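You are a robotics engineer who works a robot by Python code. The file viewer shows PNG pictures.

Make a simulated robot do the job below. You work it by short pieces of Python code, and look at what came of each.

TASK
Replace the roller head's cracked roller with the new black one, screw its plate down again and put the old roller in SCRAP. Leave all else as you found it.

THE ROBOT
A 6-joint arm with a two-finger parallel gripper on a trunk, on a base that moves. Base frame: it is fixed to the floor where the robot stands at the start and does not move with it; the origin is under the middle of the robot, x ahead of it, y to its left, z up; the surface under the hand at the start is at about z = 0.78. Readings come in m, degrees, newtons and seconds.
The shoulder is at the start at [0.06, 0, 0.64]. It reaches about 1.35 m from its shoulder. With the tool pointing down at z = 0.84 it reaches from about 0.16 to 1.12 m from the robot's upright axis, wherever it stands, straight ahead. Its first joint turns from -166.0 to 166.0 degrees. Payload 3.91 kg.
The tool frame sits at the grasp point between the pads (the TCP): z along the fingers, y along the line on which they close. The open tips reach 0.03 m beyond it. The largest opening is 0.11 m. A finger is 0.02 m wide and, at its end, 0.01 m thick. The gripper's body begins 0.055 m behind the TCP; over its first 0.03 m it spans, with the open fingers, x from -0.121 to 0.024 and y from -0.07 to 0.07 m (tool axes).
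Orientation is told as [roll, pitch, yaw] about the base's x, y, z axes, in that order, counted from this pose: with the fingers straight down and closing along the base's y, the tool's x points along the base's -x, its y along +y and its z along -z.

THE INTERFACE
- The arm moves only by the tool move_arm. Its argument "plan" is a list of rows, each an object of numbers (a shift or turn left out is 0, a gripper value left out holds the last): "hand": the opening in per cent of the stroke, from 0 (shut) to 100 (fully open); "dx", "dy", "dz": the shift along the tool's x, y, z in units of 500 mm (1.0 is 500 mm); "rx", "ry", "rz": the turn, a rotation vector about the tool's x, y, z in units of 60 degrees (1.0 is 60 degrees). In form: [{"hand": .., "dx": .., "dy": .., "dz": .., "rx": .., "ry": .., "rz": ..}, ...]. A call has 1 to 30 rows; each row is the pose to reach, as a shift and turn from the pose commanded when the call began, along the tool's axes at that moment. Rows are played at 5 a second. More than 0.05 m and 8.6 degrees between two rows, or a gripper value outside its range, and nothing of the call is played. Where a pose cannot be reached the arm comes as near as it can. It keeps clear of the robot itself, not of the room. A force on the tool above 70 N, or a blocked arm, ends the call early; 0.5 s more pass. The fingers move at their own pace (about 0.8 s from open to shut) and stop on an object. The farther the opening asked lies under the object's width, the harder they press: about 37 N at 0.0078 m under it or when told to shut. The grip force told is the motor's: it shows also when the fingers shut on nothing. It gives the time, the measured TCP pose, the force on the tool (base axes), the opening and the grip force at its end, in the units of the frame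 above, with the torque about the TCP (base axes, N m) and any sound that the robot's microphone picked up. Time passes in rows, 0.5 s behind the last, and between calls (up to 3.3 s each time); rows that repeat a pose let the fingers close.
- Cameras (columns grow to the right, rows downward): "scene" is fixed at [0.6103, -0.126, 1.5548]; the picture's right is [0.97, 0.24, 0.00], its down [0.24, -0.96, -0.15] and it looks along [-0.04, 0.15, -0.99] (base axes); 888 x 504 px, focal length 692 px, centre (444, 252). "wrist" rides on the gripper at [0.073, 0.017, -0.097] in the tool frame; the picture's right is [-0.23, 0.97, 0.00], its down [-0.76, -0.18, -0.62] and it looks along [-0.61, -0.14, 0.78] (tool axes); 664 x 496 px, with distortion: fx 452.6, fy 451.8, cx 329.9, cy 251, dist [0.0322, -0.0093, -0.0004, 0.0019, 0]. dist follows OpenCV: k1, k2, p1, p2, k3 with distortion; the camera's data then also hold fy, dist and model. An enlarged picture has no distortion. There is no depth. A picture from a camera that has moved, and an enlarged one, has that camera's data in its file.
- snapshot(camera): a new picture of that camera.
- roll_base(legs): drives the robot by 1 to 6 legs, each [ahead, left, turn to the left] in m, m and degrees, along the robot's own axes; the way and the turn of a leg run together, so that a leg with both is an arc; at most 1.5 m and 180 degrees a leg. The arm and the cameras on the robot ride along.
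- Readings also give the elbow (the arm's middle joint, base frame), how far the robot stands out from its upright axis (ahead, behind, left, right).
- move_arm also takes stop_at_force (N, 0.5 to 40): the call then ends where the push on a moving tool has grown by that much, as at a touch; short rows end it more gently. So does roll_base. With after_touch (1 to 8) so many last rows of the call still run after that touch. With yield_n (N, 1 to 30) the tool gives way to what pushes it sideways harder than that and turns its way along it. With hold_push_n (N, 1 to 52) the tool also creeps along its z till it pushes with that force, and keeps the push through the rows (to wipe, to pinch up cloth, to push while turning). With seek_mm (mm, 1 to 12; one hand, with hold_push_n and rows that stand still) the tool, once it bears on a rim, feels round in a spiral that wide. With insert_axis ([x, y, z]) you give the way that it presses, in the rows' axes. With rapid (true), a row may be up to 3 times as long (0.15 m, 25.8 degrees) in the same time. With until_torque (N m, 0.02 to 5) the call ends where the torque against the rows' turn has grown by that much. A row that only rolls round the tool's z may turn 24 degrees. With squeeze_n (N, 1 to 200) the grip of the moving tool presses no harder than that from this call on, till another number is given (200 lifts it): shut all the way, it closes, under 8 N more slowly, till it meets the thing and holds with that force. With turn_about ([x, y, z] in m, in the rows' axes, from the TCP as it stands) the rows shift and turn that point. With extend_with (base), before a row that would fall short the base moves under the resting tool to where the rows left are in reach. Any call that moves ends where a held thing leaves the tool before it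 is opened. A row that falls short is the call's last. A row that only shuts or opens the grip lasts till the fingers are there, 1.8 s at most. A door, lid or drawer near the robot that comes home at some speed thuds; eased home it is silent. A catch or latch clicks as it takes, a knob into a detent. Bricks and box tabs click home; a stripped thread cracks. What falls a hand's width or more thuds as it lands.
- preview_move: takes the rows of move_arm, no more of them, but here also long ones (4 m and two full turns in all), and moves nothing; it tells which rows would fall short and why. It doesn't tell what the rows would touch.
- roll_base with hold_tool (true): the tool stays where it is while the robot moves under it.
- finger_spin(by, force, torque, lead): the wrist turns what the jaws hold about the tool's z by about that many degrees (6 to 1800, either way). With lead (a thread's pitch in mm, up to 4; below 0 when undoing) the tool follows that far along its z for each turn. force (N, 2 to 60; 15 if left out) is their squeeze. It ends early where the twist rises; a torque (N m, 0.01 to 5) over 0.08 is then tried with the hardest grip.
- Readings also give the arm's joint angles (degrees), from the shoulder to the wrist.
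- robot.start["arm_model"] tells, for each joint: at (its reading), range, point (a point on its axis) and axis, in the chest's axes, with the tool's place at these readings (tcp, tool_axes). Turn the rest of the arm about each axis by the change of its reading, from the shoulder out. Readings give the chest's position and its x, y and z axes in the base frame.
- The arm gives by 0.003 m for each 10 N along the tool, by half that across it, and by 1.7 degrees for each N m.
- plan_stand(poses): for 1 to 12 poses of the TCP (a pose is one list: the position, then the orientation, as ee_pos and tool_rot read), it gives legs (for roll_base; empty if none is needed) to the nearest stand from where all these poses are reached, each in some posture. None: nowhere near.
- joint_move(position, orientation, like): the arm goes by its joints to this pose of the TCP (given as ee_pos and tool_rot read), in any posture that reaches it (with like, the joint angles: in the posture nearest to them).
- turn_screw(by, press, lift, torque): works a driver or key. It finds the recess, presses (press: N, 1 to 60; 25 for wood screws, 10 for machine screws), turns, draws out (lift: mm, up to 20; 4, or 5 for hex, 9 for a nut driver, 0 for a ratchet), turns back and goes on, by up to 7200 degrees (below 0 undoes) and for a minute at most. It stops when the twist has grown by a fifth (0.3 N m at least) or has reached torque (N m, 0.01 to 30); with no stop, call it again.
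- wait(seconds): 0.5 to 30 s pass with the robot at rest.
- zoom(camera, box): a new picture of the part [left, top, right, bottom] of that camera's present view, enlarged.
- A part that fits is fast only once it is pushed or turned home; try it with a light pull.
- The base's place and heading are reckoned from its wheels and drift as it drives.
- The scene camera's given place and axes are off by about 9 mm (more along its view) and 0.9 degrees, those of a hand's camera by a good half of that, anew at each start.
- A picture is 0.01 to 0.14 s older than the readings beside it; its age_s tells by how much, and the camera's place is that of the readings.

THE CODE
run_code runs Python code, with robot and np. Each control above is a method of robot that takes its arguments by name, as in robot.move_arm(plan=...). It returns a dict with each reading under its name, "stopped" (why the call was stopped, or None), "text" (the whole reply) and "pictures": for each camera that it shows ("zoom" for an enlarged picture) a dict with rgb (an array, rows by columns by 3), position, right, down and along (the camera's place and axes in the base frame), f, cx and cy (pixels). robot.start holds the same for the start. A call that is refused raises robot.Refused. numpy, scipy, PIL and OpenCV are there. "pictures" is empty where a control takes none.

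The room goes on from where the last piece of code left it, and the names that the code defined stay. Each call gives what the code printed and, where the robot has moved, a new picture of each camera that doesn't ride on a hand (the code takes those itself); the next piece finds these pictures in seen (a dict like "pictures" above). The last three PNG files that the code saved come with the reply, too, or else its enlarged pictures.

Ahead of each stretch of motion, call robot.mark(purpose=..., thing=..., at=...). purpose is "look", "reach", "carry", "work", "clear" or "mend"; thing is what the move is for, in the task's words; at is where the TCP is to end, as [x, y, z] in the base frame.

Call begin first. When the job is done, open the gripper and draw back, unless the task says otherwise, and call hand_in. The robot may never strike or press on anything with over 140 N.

Request:
begin()

```text
The code runs in /workdir/runs/start0.
clock: 0.0
ee_pos: [0.5821, 0.0171, 0.9712]
tool_rot: [0.0, -0.1, -0.1]
wrist_force: [0.2, 0.1, -0.5]
wrist_torque: [0.0, 0.03, 0.0]
gripper_width: 0.1098
grasp_force: 0.1
joint angles: [-1.8, -7.0, 0.0, 107.7, 0.0, 79.1, 1.9]
elbow: [0.0354, 0.0017, 1.2368]
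robot x, y, heading: [-0.001, -0.0006, 0.0]
stands out: [0.706, 0.305, 0.305, 0.305]
chest position: [0.0615, 0.0001, 0.6389]
chest axes: [[1.0, 0.0, -0.0024], [0.0, 1.0, 0.0], [0.0024, 0.0, 1.0]]
at 0 s; pictures: scene
```

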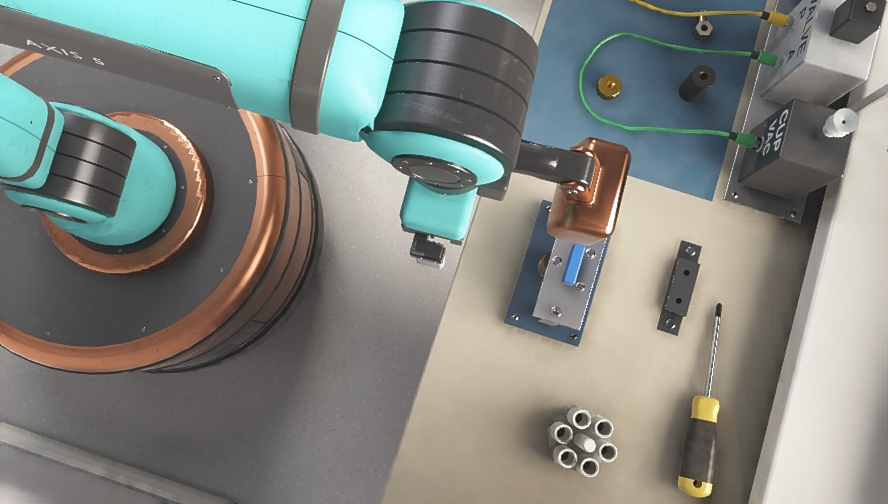

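```python
from PIL import Image
import json
print({k:(v if k not in('pictures',) else None) for k,v in robot.start.items()})
def save(p,name,scale=1):
    im=Image.fromarray(np.asarray(p['rgb']).astype(np.uint8))
    if scale!=1: im=im.resize((int(im.width*scale),int(im.height*scale)),Image.LANCZOS)
    im.save(name)
r=robot.snapshot(camera='wrist'); w0=r['pictures']['wrist']; save(w0,'w0.png',1.5)
print({k:v for k,v in w0.items() if k!='rgb'})
r=robot.zoom(camera='scene',box=[480,190,740,360]); save(r['pictures']['zoom'],'z1.png')
print({k:v for k,v in r['pictures']['zoom'].items() if k!='rgb'})
r=robot.zoom(camera='scene',box=[560,0,888,200]); save(r['pictures']['zoom'],'z2.png')
```

```text
{'stopped': None, 'text': 'clock: 0.0\nee_pos: [0.5821, 0.0171, 0.9712]\ntool_rot: [0.0, -0.1, -0.1]\nwrist_force: [0.2, 0.1, -0.5]\nwrist_torque: [0.0, 0.03, 0.0]\ngripper_width: 0.1098\ngrasp_force: 0.1\njoint angles: [-1.8, -7.0, 0.0, 107.7, 0.0, 79.1, 1.9]\nelbow: [0.0354, 0.0017, 1.2368]\nrobot x, y, heading: [-0.001, -0.0006, 0.0]\nstands out: [0.706, 0.305, 0.305, 0.305]\nchest position: [0.0615, 0.0001, 0.6389]\nchest axes: [[1.0, 0.0, -0.0024], [0.0, 1.0, 0.0], [0.0024, 0.0, 1.0]]', 'clock': 0.0, 'ee_pos': [0.5821, 0.0171, 0.9712], 'tool_rot': [0.0, -0.1, -0.1], 'wrist_force': [0.2, 0.1, -0.5], 'wrist_torque': [0.0, 0.03, 0.0], 'gripper_width': 0.1098, 'grasp_force': 0.1, 'joint angles': [-1.8, -7.0, 0.0, 107.7, 0.0, 79.1, 1.9], 'elbow': [0.0354, 0.0017, 1.2368], 'robot x, y, heading': [-0.001, -0.0006, 0.0], 'stands out': [0.706, 0.305, 0.305, 0.305], 'chest position': [0.0615, 0.0001, 0.6389], 'chest axes': [[1.0, 0.0, -0.0024], [0.0, 1.0, 0.0], [0.0024, 0.0, 1.0]], 'pictures': None, 'arm_model': {'at': [-1.8, -7.02, 0.0, 107.74, 0.02, 79.07, 1.86], 'range': [[-164.0, 164.0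], [-84.0, 118.0], [0.0, 0.0], [2.0, 147.0], [-164.0, 164.0], [-115.0, 115.0], [-172.0, 172.0]], 'point': [[-0.0012, 0.0, -0.1493], [-0.0016, 0.0, 0.0007], [-0.0237, -0.0007, 0.1771], [-0.0295, -0.0009, 0.5946], [0.151, 0.0048, 0.6079], [0.5166, 0.0163, 0.5396], [0.517, 0.0163, 0.4696]], 'axis': [[0.0024, 0.0, -1.0], [-0.0315, 0.9995, 0.0], [0.0, 0.0, 0.0], [-0.0315, 0.9995, 0.0], [0.9825, 0.0309, -0.1836], [-0.0314, 0.9995, 0.0003], [0.0062, 0.0005, -1.0]], 'slides': [False, False, False, False, False, False, False], 'tcp': [0.5179, 0.0164, 0.3346], 'tool_axes': [[-1.0, 0.001, -0.0062], [0.001, 1.0, 0.0005], [0.0062, 0.0005, -1.0]]}}
{'position': array([0.5089, 0.0333, 1.0668]), 'right': array([0.228 , 0.9736, 0.0017]), 'down': array([ 0.7601, -0.1791,  0.6247]), 'along': array([ 0.6085, -0.1412, -0.7809]), 'f': 452.6, 'cx': 329.9, 'cy': 251.0, 'fy': 451.8, 'dist': array([ 0.0322, -0.0093, -0.0004,  0.0019,  0.    ]), 'model': 'radial', 'age_s': 0.048}
{'position': array([ 0.6103, -0.126 ,  1.5548]), 'right': array([0.971 , 0.2391, 0.    ]), 'down': array([ 0.2362, -0.9593, -0.1548]), 'along': array([-0.037 ,  0.1503, -0.9879]), 'f': 2052.7, 'cx': -48.1, 'cy': 183.8, 'age_s': 0.045}
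at 0 s; pictures: w0.png, z1.png, z2.png
```

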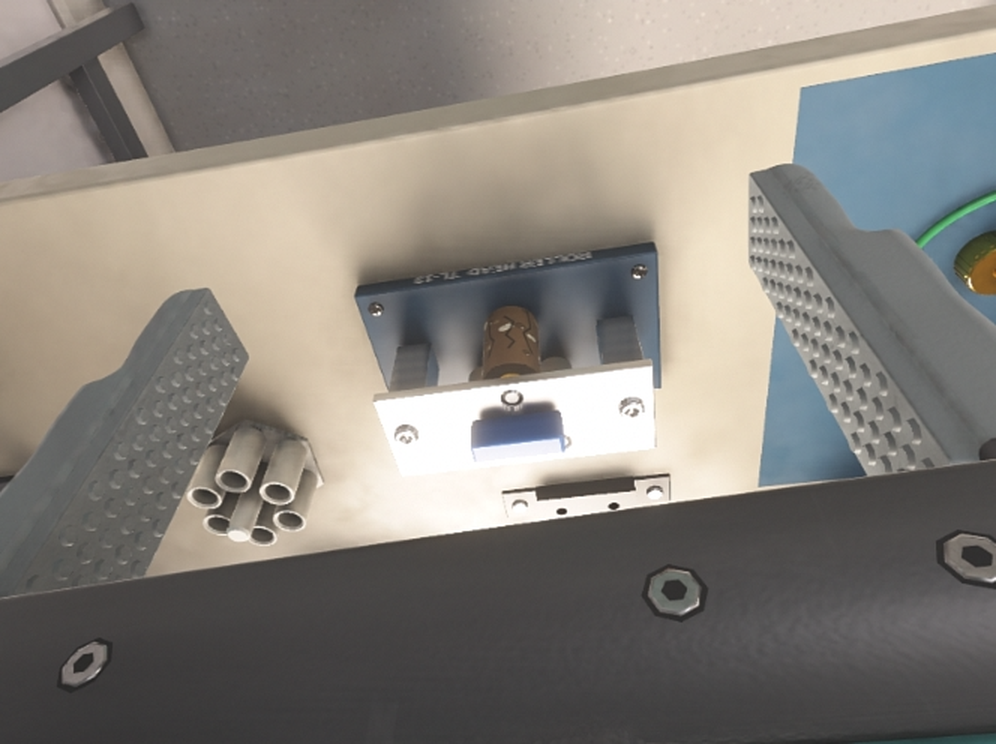

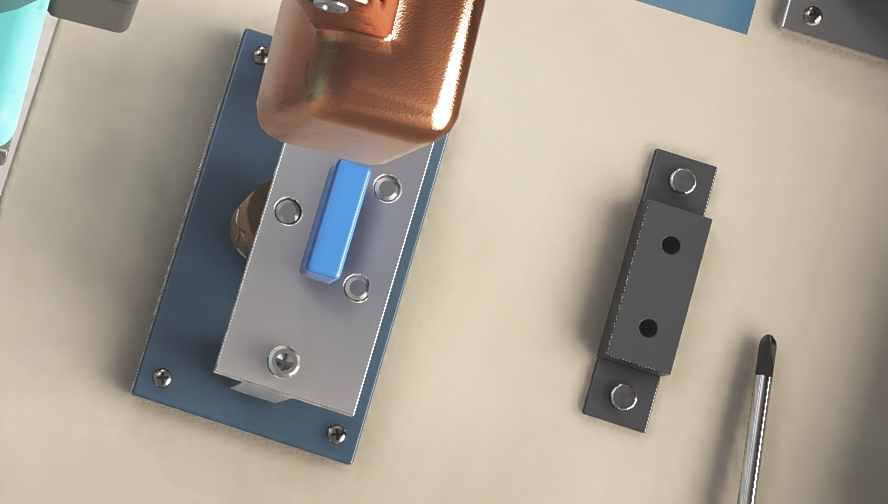

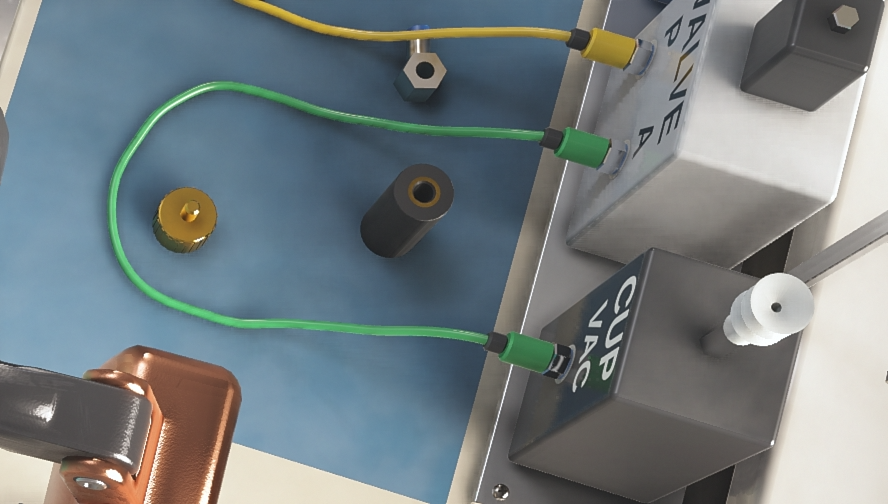

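```python
s0=robot.snapshot(camera='scene')['pictures']['scene']; save(s0,'s0.png',2)
r=robot.zoom(camera='scene',box=[520,290,888,504]); save(r['pictures']['zoom'],'z1.png')
r=robot.zoom(camera='wrist',box=[220,150,460,330]); save(r['pictures']['zoom'],'z2.png',1.5)
```

```text
at 0 s; pictures: s0.png, z1.png, z2.png
```

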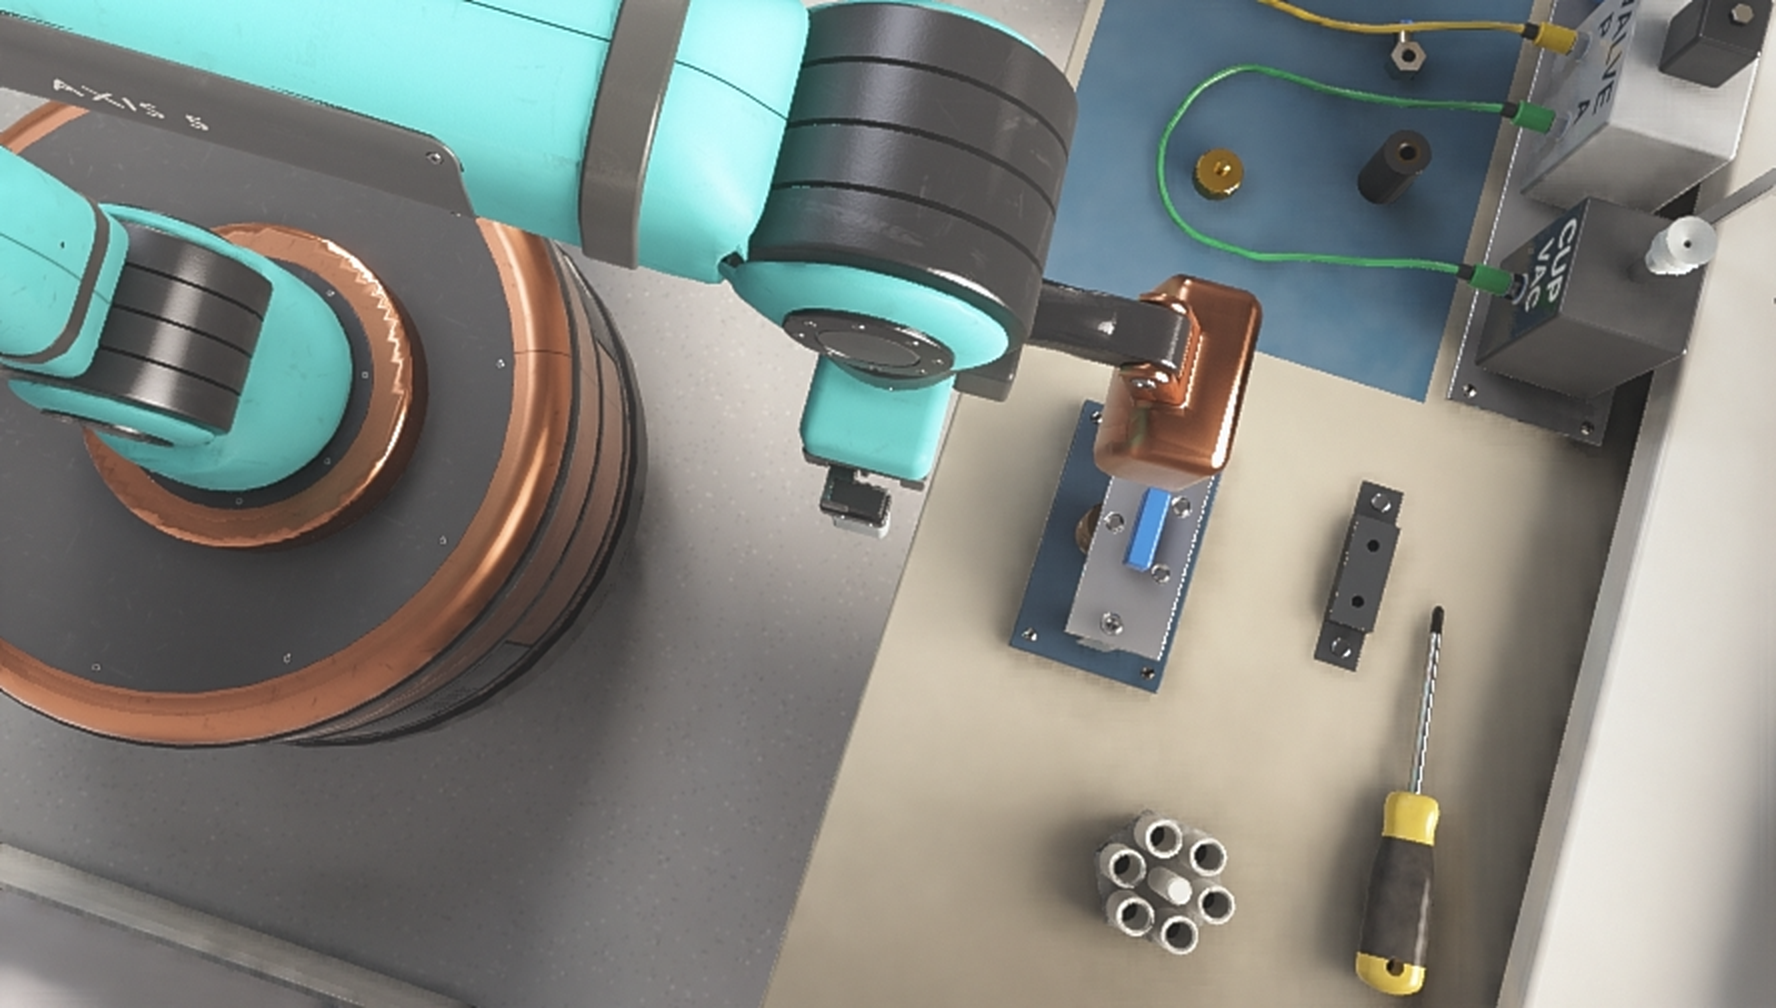

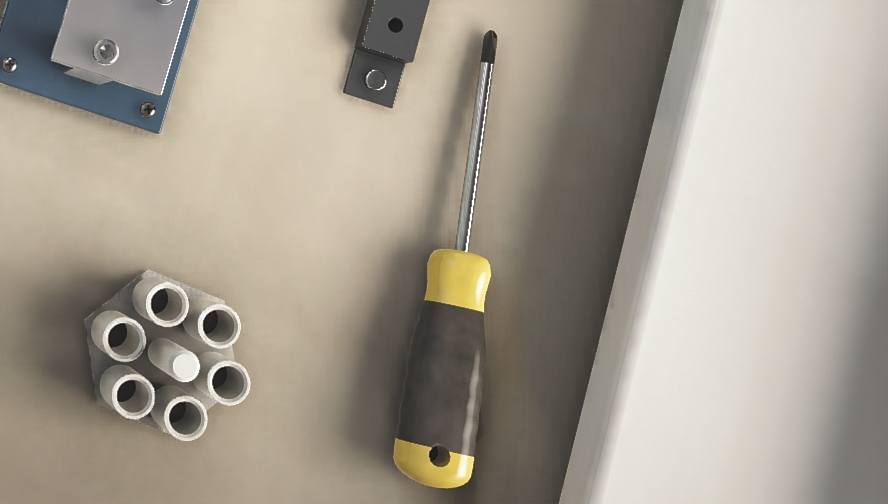

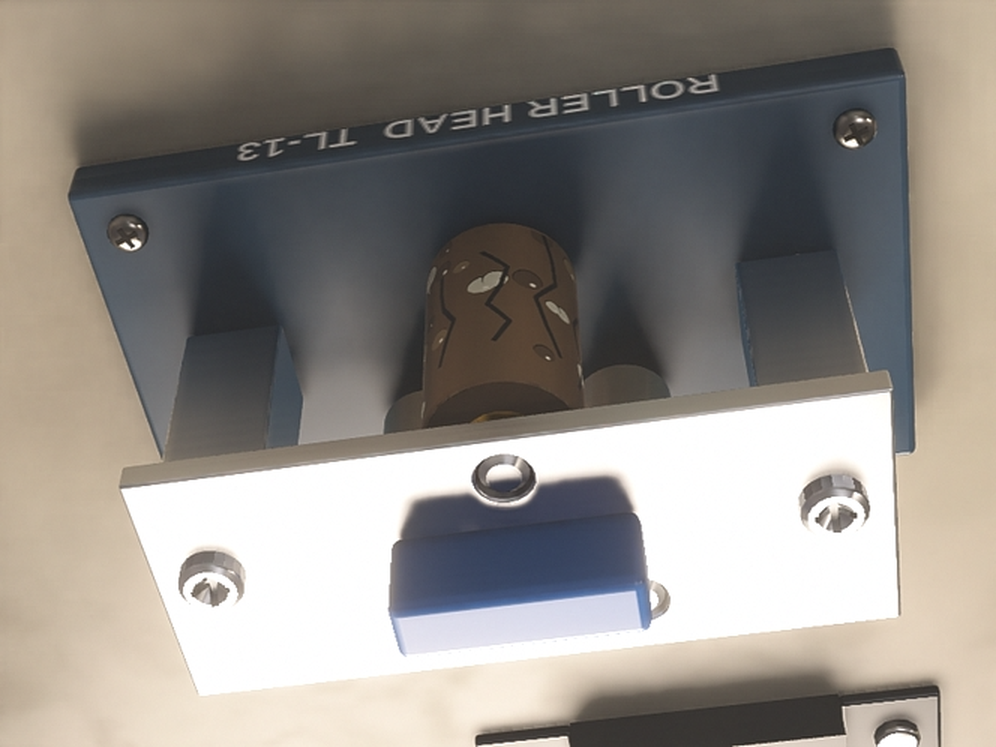

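```python
import cv2
from scipy.spatial.transform import Rotation as Rot
np.set_printoptions(precision=4,suppress=True,linewidth=150)
def ray(p,u,v):
    fx=p['f']; fy=p.get('fy',fx)
    if p.get('dist') is not None:
        K=np.array([[fx,0,p['cx']],[0,fy,p['cy']],[0,0,1]])
        x,y=cv2.undistortPoints(np.array([[[u,v]]],float),K,np.array(p['dist'])).ravel()
    else: x,y=(u-p['cx'])/fx,(v-p['cy'])/fy
    d=np.array(p['right'])*x+np.array(p['down'])*y+np.array(p['along'])
    return np.array(p['position']),d/np.linalg.norm(d)
def onz(p,u,v,z):
    o,d=ray(p,u,v); return o+d*(z-o[2])/d[2]
def proj(p,X):
    X=np.array(X)-np.array(p['position'])
    x,y,z=X@p['right'],X@p['down'],X@p['along']
    x/=z;y/=z
    if p.get('dist') is not None:
        k1,k2,p1,p2,k3=p['dist'];r2=x*x+y*y;s=1+k1*r2+k2*r2*r2
        x,y=x*s+2*p1*x*y+p2*(r2+2*x*x),y*s+p1*(r2+2*y*y)+2*p2*x*y
    return np.array([p['cx']+p['f']*x,p['cy']+p.get('fy',p['f'])*y])
def tri(*obs):
    A=np.zeros((3,3));b=np.zeros(3);rs=[ray(*o) for o in obs]
    for o,d in rs:
        M=np.eye(3)-np.outer(d,d);A+=M;b+=M@o
    X=np.linalg.solve(A,b)
    return X,[round(float(np.linalg.norm(np.cross(X-o,d))),4) for o,d in rs]
def zoom(cam,box,name,scale=1):
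    p=robot.zoom(camera=cam,box=[int(b) for b in box])['pictures']['zoom']; save(p,name,scale); return p
zs1=robot.zoom(camera='scene',box=[480,190,740,360])['pictures']['zoom']
zw1=robot.zoom(camera='wrist',box=[220,150,460,330])['pictures']['zoom']
zs2=robot.zoom(camera='scene',box=[560,0,888,200])['pictures']['zoom']
zs3=robot.zoom(camera='scene',box=[520,290,888,504])['pictures']['zoom']
pairs={'screwR':((284,361),(211,590)),'pin':((288,211),(504,478)),'base_nearR':((162,378),(127,234)),'base_nearL':((261,55),(855,130)),'plate_nearR':((215,373),(121,487)),'plate_farR':((354,415),(200,695)),'blockL':((683,181),(899,737))}
for k,(a,b) in pairs.items(): print(k,tri((zs1,*a),(zw1,b[0]/1.5,b[1]/1.5)))
print('tubepost',tri((zs3,185,366),(w0,238/1.5,535/1.5)))
print('hole1',tri((zs1,671,245),(w0,613/1.5,506/1.5)))
print('hole2',tri((zs1,648,327),(w0,561/1.5,511/1.5)))
print('matcorner',tri((s0,712,201),(w0,759/1.5,486/1.5)))
print('drv tip',onz(zs3,491,30,0.785),'neck',onz(zs3,461,250,0.795),'end',onz(zs3,432,487,0.797))
print('roller top',onz(zs2,424,191,0.82),'bottom',onz(zs2,388,229,0.78))
```

```text
screwR (array([ 0.7087, -0.0524,  0.845 ]), [0.002, 0.002])
pin (array([ 0.6994, -0.0009,  0.8413]), [0.0025, 0.0025])
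base_nearR (array([ 0.6739, -0.0631,  0.7873]), [0.0019, 0.0019])
base_nearL (array([0.6839, 0.0656, 0.7843]), [0.0025, 0.0025])
plate_nearR (array([ 0.6871, -0.0613,  0.8411]), [0.0016, 0.0016])
plate_farR (array([ 0.7371, -0.0643,  0.8399]), [0.0019, 0.0019])
blockL (array([0.8541, 0.0599, 0.7729]), [0.0015, 0.0015])
tubepost (array([ 0.7744, -0.1743,  0.8261]), [0.0009, 0.0009])
hole1 (array([0.8513, 0.0322, 0.782 ]), [0.0018, 0.0018])
hole2 (array([ 0.8484, -0.0006,  0.7822]), [0.0019, 0.0019])
matcorner (array([0.8691, 0.1252, 0.768 ]), [0.0013, 0.0013])
drv tip [0.8927 0.0089 0.785 ] neck [ 0.8938 -0.0952  0.795 ] end [ 0.8993 -0.2004  0.797 ]
roller top [0.8174 0.2491 0.82  ] bottom [0.8158 0.2471 0.78  ]
at 0 s; pictures: 009_zoom.png, 010_zoom.png, 011_zoom.png
```

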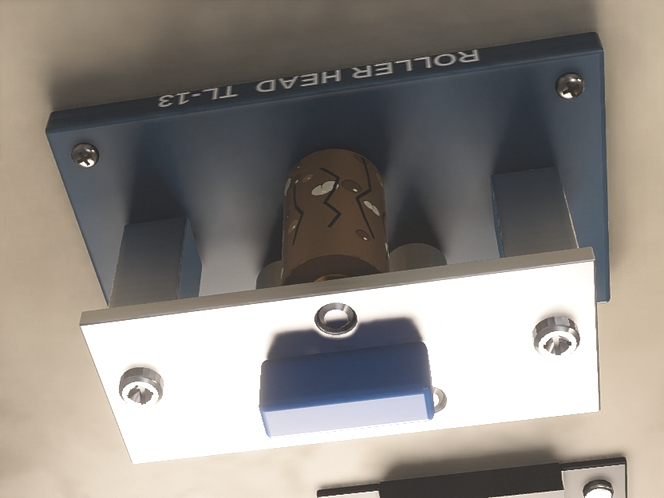

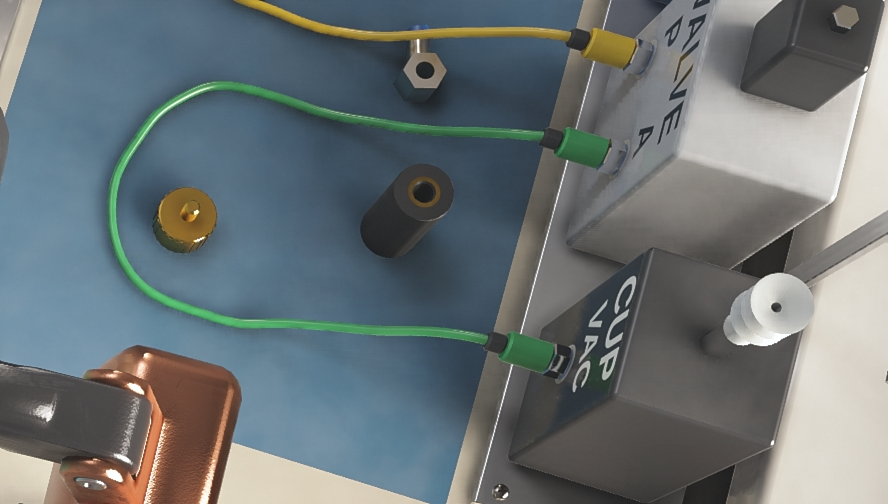

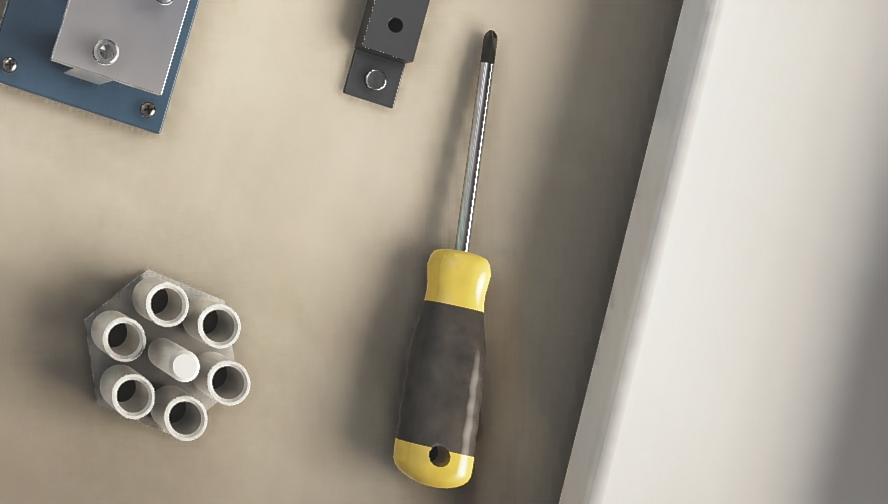

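```python
from scipy.spatial.transform import Slerp
R0=np.diag([-1.,1,-1])
def Rof(rpy): return Rot.from_euler('xyz',rpy,degrees=True).as_matrix()@R0
def rpyof(R): return Rot.from_matrix(R@R0.T).as_euler('xyz',degrees=True)
last=robot.start
def upd(r,show=True):
    global last
    last=r
    if show: print('t',r['clock'],'pos',r['ee_pos'],'rot',r['tool_rot'],'F',r['wrist_force'],'T',r['wrist_torque'],'w',r['gripper_width'],'g',r['grasp_force'],'q',r['joint angles'],'stop:',r['stopped'],{k:v for k,v in r.items() if k not in robot.start})
    return r
def cur(): return np.array(last['ee_pos'],float),Rof(last['tool_rot'])
def row(p0,Ra,p,R,hand=None):
    d=Ra.T@(np.array(p)-p0)/0.5; rv=np.degrees(Rot.from_matrix(Ra.T@R).as_rotvec())/60
    o=dict(dx=d[0],dy=d[1],dz=d[2],rx=rv[0],ry=rv[1],rz=rv[2]); o={k:float(v) for k,v in o.items()}
    if hand is not None: o['hand']=float(hand)
    return o
def path(wps,step=0.04,ang=7.5,start=None,ease=True):
    """wps: list of (pos,R or None,opening m or None) -> list of (pos,R,hand%)"""
    p0,Ra=start or cur(); P=[p0];Rs=[Ra];H=[None]
    for w in wps:
        P.append(np.array(w[0],float)); Rs.append(Rs[-1] if len(w)<2 or w[1] is None else w[1]); H.append(None if len(w)<3 or w[2] is None else w[2]/0.11*100)
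    L=[max(np.linalg.norm(P[i+1]-P[i])/step,np.degrees(Rot.from_matrix(Rs[i].T@Rs[i+1]).magnitude())/ang,1e-3) for i in range(len(wps))]
    S=np.r_[0,np.cumsum(L)]
    n=int(np.ceil(S[-1]))
    w=np.ones(n)
    if ease and n>=2: w=np.r_[0.5,np.ones(n-1),0.5]
    ss=np.cumsum(w)/w.sum()*S[-1]; out=[]
    for s in ss:
        i=min(max(np.searchsorted(S,s-1e-9)-1,0),len(L)-1); t=min((s-S[i])/L[i],1)
        out.append((P[i]+(P[i+1]-P[i])*t,Rs[i]@Rot.from_rotvec(Rot.from_matrix(Rs[i].T@Rs[i+1]).as_rotvec()*t).as_matrix(),H[i+1]))
    return out
def play(pts,show=True,**kw):
    p0,Ra=cur()
    nc=int(np.ceil(len(pts)/30)); m=int(np.ceil(len(pts)/nc))
    for k in range(0,len(pts),m):
        ch=pts[k:k+m]
        r=upd(robot.move_arm(plan=[row(p0,Ra,*c) for c in ch],**kw),show)
        if r['stopped']: break
        p0,Ra=ch[-1][0],ch[-1][1]
    return r
def go(wps,step=0.04,ang=7.5,**kw): return play(path(wps,step,ang),**kw)
def prev(wps):
    p0,Ra=cur(); print(robot.preview_move(plan=[row(p0,Ra,w[0],w[1]) for w in wps])['text'])
def wsnap(name,scale=1.5):
    p=robot.snapshot(camera='wrist')['pictures']['wrist']; p['tcp']=cur()[0]; save(p,name,scale); return p
robot.mark(purpose='look',thing='SCRAP bin and the bench',at=[0.56,0.13,1.24])
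go([([0.56,0.13,1.24],Rof([0,-5,14]))])
w1=wsnap('w1.png',2)
```

```text
t 3.1 pos [0.5561, 0.1285, 1.241] rot [-0.1, -4.7, 13.6] F [0.2, 0.2, 0.4] T [-0.03, -0.03, -0.02] w 0.1098 g 0.1 q [-14.7, -5.9, 0.0, 78.0, -0.2, 102.9, 0.9] stop: None {"joints allow a turn about the tool's z of": [160.0, -160.0]}
at 3 s; pictures: scene, w1.png
```

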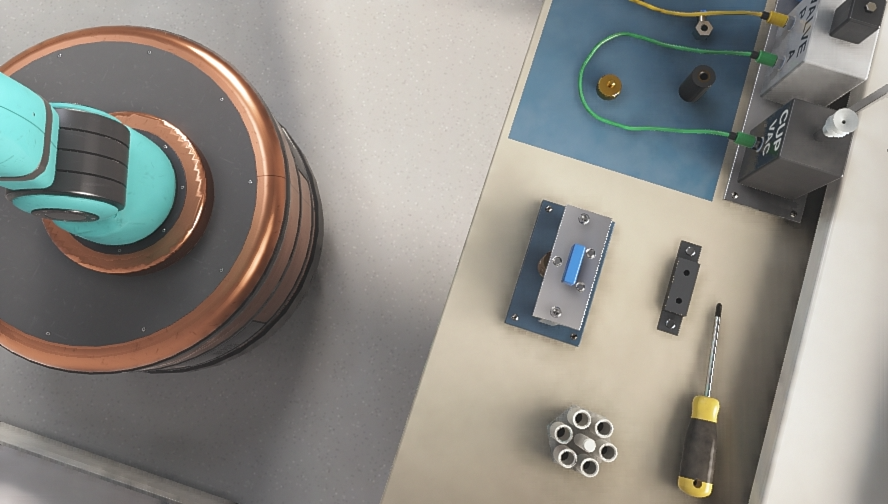

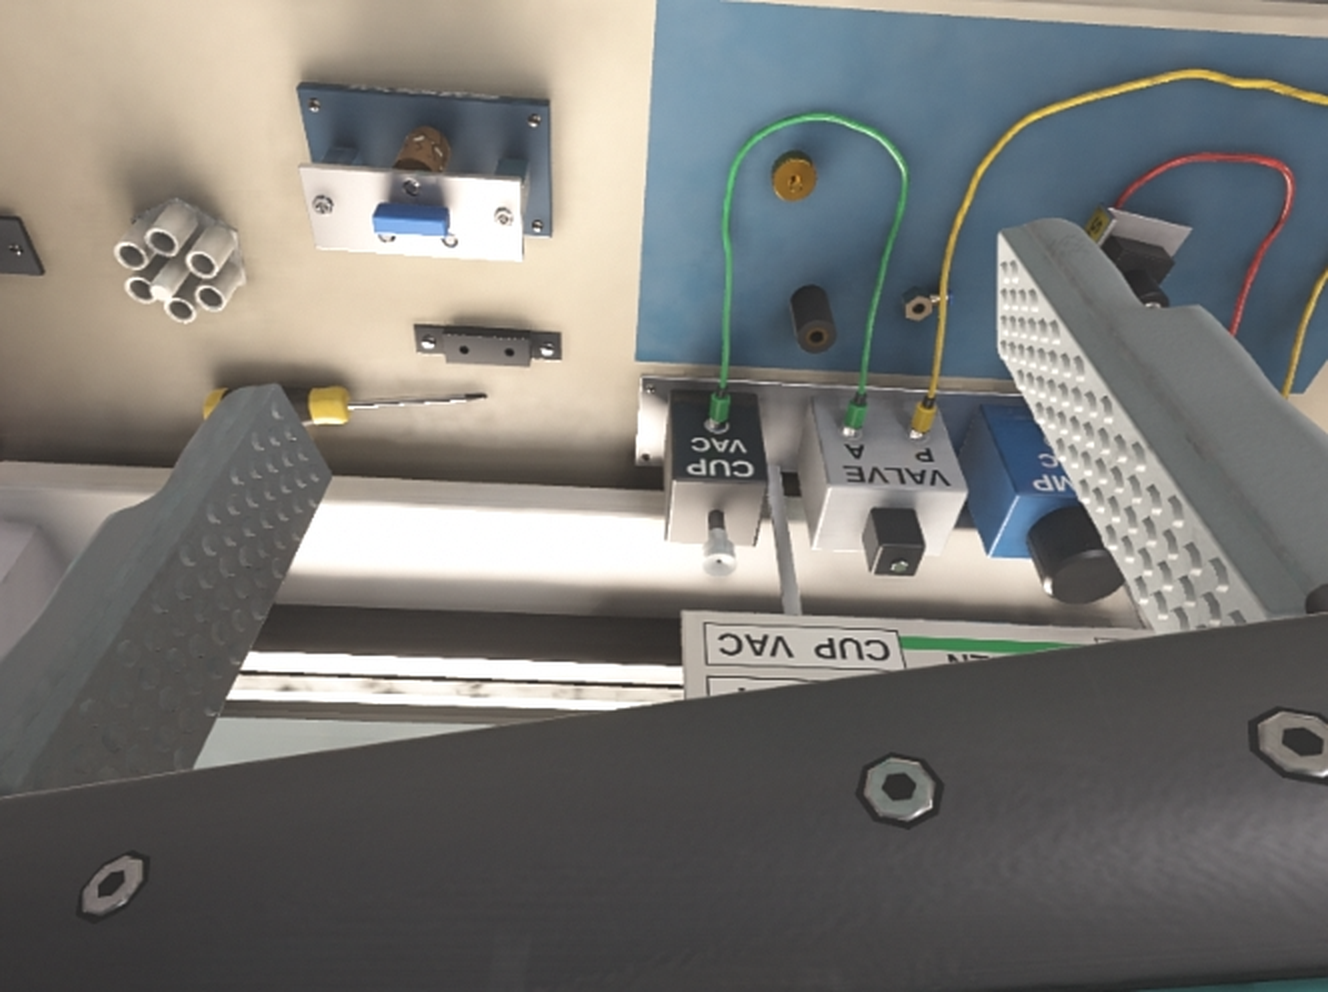

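```python
s1=seen['scene']
A_s=zoom('scene',[490,190,640,355],'a.png')
A_sb=zoom('scene',[640,230,740,345],'a.png')
A_sr=zoom('scene',[640,40,760,125],'a.png')
A_w=zoom('wrist',[135,25,295,145],'a.png')
A_wb=zoom('wrist',[90,135,290,235],'a.png')
A_wr=zoom('wrist',[350,115,490,215],'a.png')
A_wt=zoom('wrist',[0,80,140,180],'a.png')
print(onz(w1,7,124,0.78))
robot.mark(purpose='look',thing='SCRAP bin',at=[0.56,-0.22,1.16])
go([([0.56,-0.22,1.16],Rof([0,0,-8]))])
w2=wsnap('w2.png',2)
```

```text
[ 0.7649 -0.2781  0.78  ]
t 6.5 pos [0.5668, -0.2199, 1.1584] rot [0.3, -0.4, -7.4] F [-0.3, -1.4, 0.4] T [-0.01, 0.03, 0.01] w 0.1098 g 0.0 q [23.6, -3.1, 0.0, 84.2, 0.4, 98.6, -16.0] stop: None {"joints allow a turn about the tool's z of": [180.0, -150.0]}
at 7 s; pictures: scene, a.png, w2.png
```

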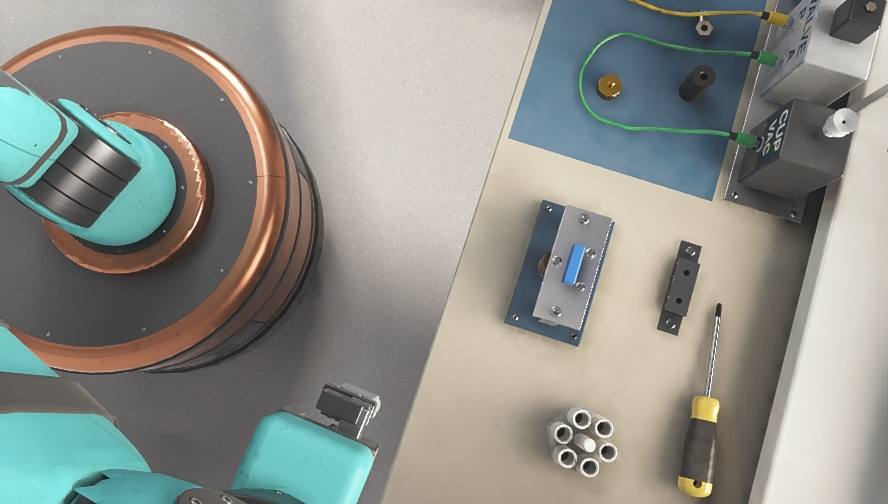

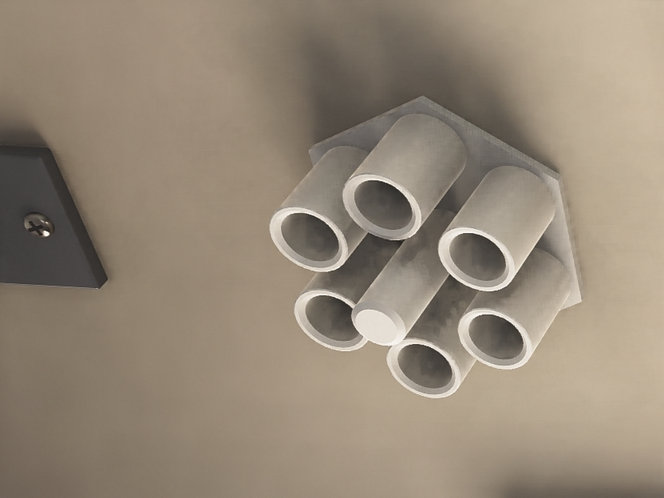

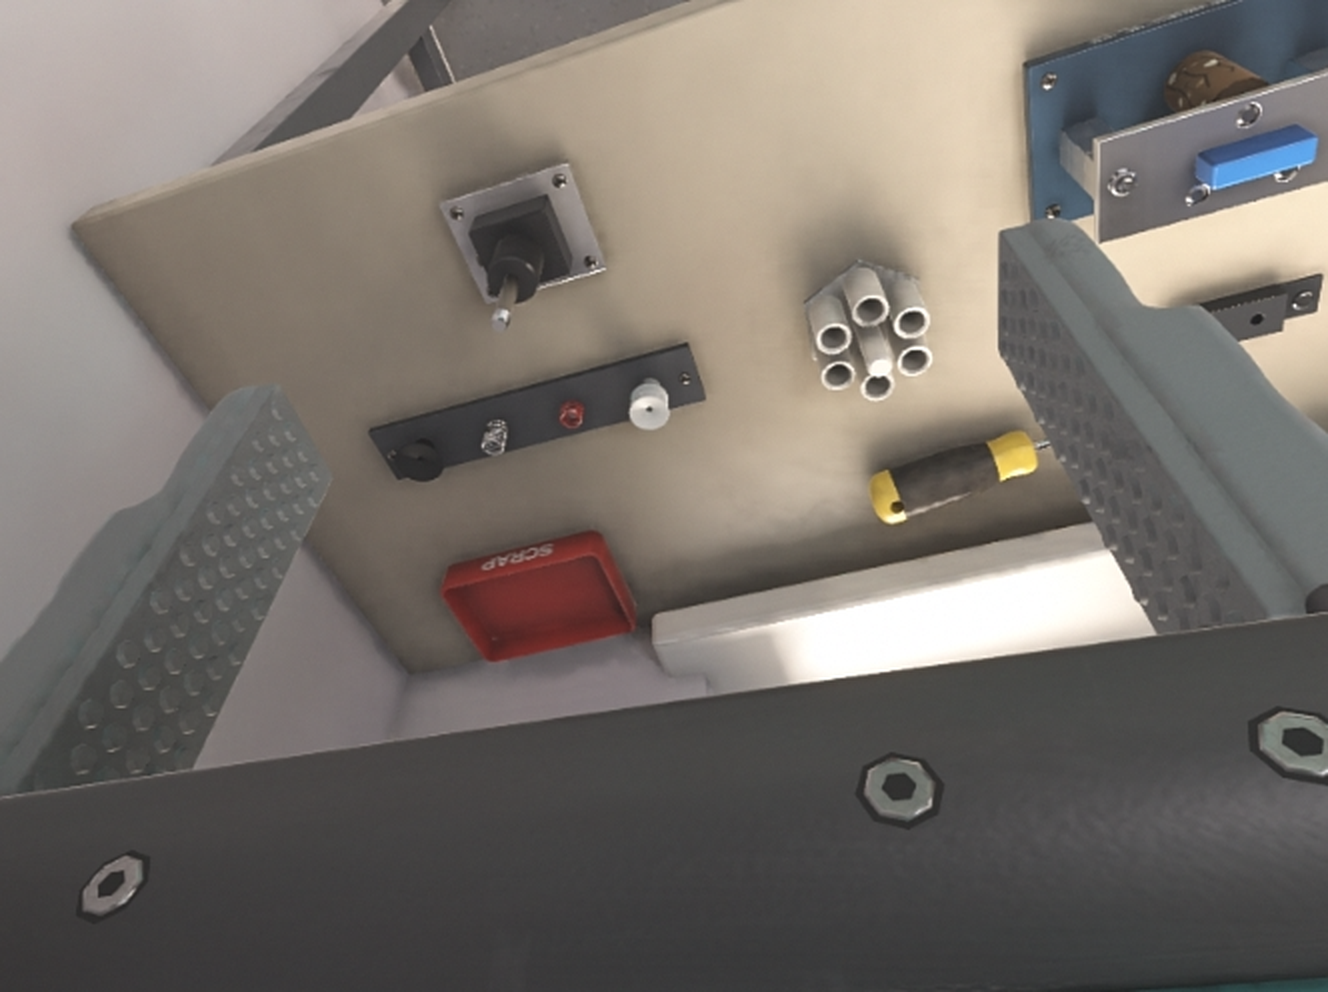

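```python
B_1=zoom('wrist',[170,70,370,250],'b1.png',1.5)
B_2=zoom('wrist',[190,240,370,360],'b2.png',1.5)
B_3=zoom('wrist',[380,120,560,290],'b3.png',1.5)
B_4=zoom('wrist',[500,0,664,130],'b3.png',1.5)
print({k:v for k,v in w2.items() if k!='rgb'})
for n,(u,v) in dict(wallcorner=(410,675),tablecorner=(72,226),scrapA=(447,566),scrapB=(597,532),post=(520,230)).items(): print(n,onz(w2,u/2,v/2,0.775))
for n,(u,v) in dict(a=(444,588),b=(603,550),c=(636,628),d=(486,660)).items(): print(n,onz(w2,u/2,v/2,0.805))
```

```text
{'position': array([ 0.4947, -0.192 ,  1.2539]), 'right': array([0.3525, 0.9358, 0.0059]), 'down': array([ 0.7281, -0.2781,  0.6266]), 'along': array([ 0.588 , -0.2166, -0.7793]), 'f': 452.6, 'cx': 329.9, 'cy': 251.0, 'fy': 451.8, 'dist': array([ 0.0322, -0.0093, -0.0004,  0.0019,  0.    ]), 'model': 'radial', 'age_s': 0.041, 'tcp': array([ 0.5668, -0.2199,  1.1584])}
wallcorner [ 0.951  -0.5741  0.775 ]
tablecorner [ 0.5645 -0.5537  0.775 ]
scrapA [ 0.8568 -0.4887  0.775 ]
scrapB [ 0.8656 -0.3755  0.775 ]
post [ 0.6506 -0.3292  0.775 ]
a [ 0.8516 -0.4821  0.805 ]
b [ 0.8583 -0.3665  0.805 ]
c [ 0.9359 -0.3736  0.805 ]
d [ 0.9279 -0.4895  0.805 ]
at 7 s; pictures: b1.png, b2.png, b3.png
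```

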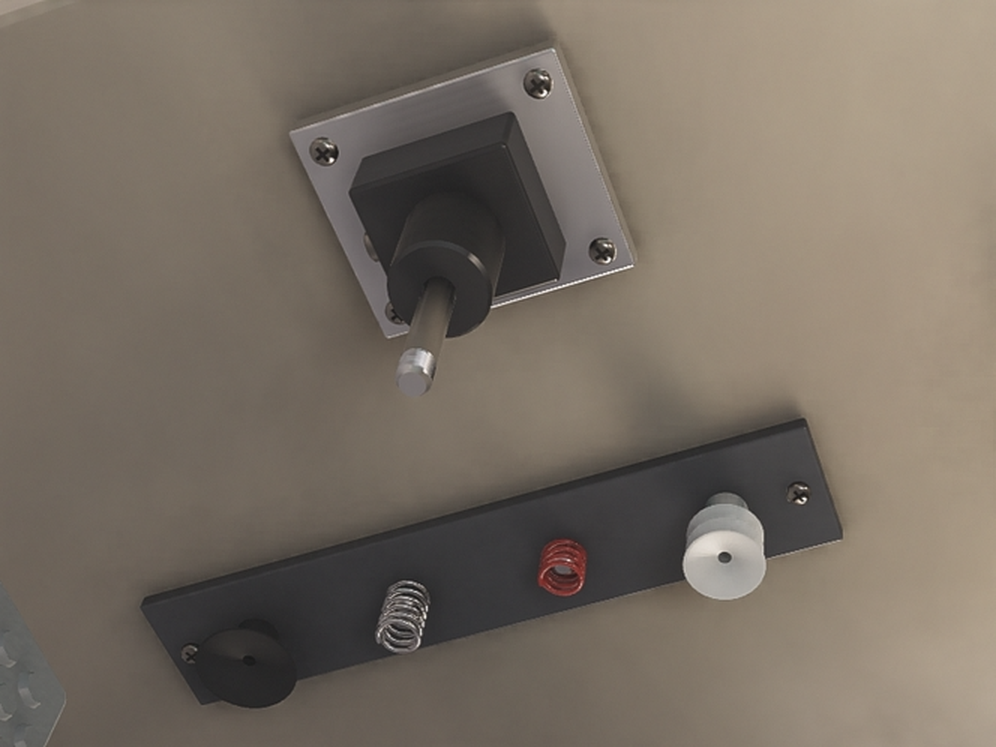

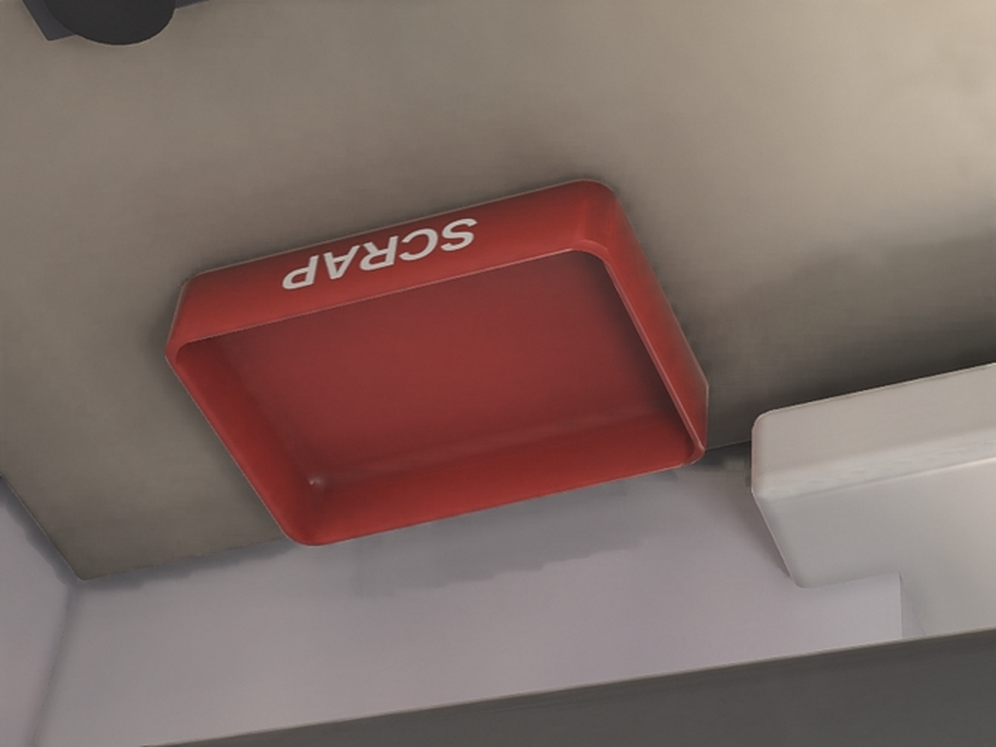

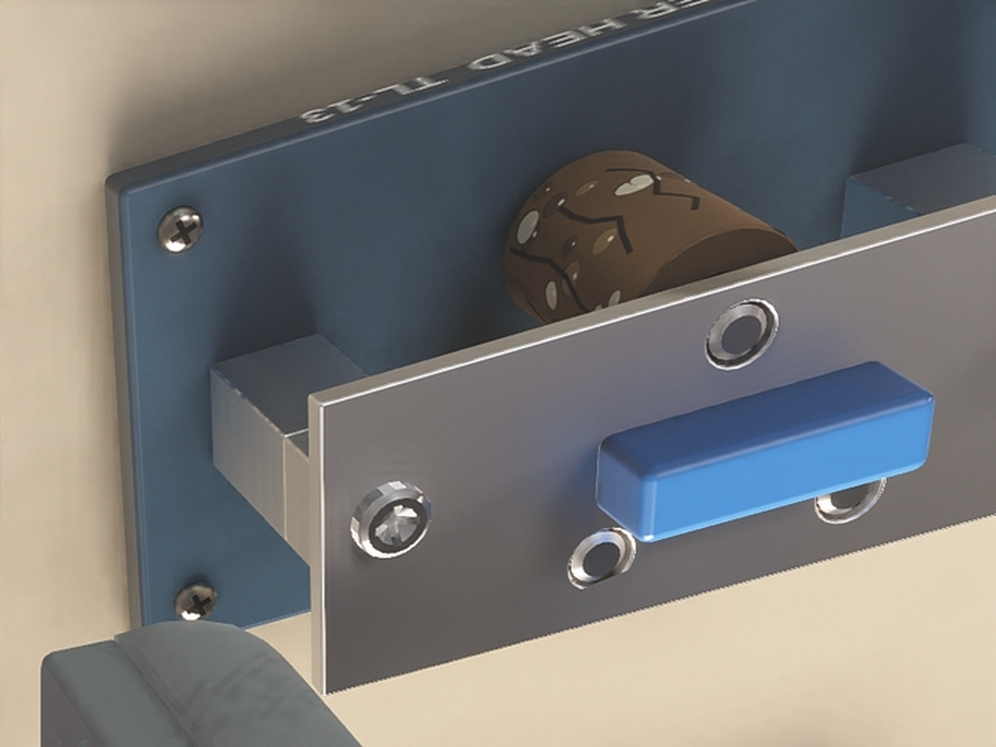

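```python
def wsnap(name=None,scale=1.5):
    r=robot.snapshot(camera='wrist'); 
    if 'ee_pos' in r: upd(r,False)
    p=r['pictures']['wrist']
    if name: save(p,name,scale)
    return p
r=robot.snapshot(camera='wrist'); print(r['text'])
w2=wsnap()
print(w2['position'],B_4['position'],w1['position'],A_w['position'],w1['along'],A_w['along'])
print(A_s['rgb'].shape,A_w['rgb'].shape,A_wb['rgb'].shape)
save(A_s,'c1.png',2);save(A_w,'c2.png',2);save(A_wb,'c3.png',2)
```

```text
taken
[ 0.4947 -0.192   1.2539] [ 0.4947 -0.192   1.2539] [0.4747 0.1264 1.3292] [0.4747 0.1264 1.3292] [ 0.6856  0.0194 -0.7278] [ 0.6856  0.0194 -0.7278]
(504, 888, 3) (498, 664, 3) (498, 664, 3)
at 7 s; pictures: c1.png, c2.png, c3.png
```

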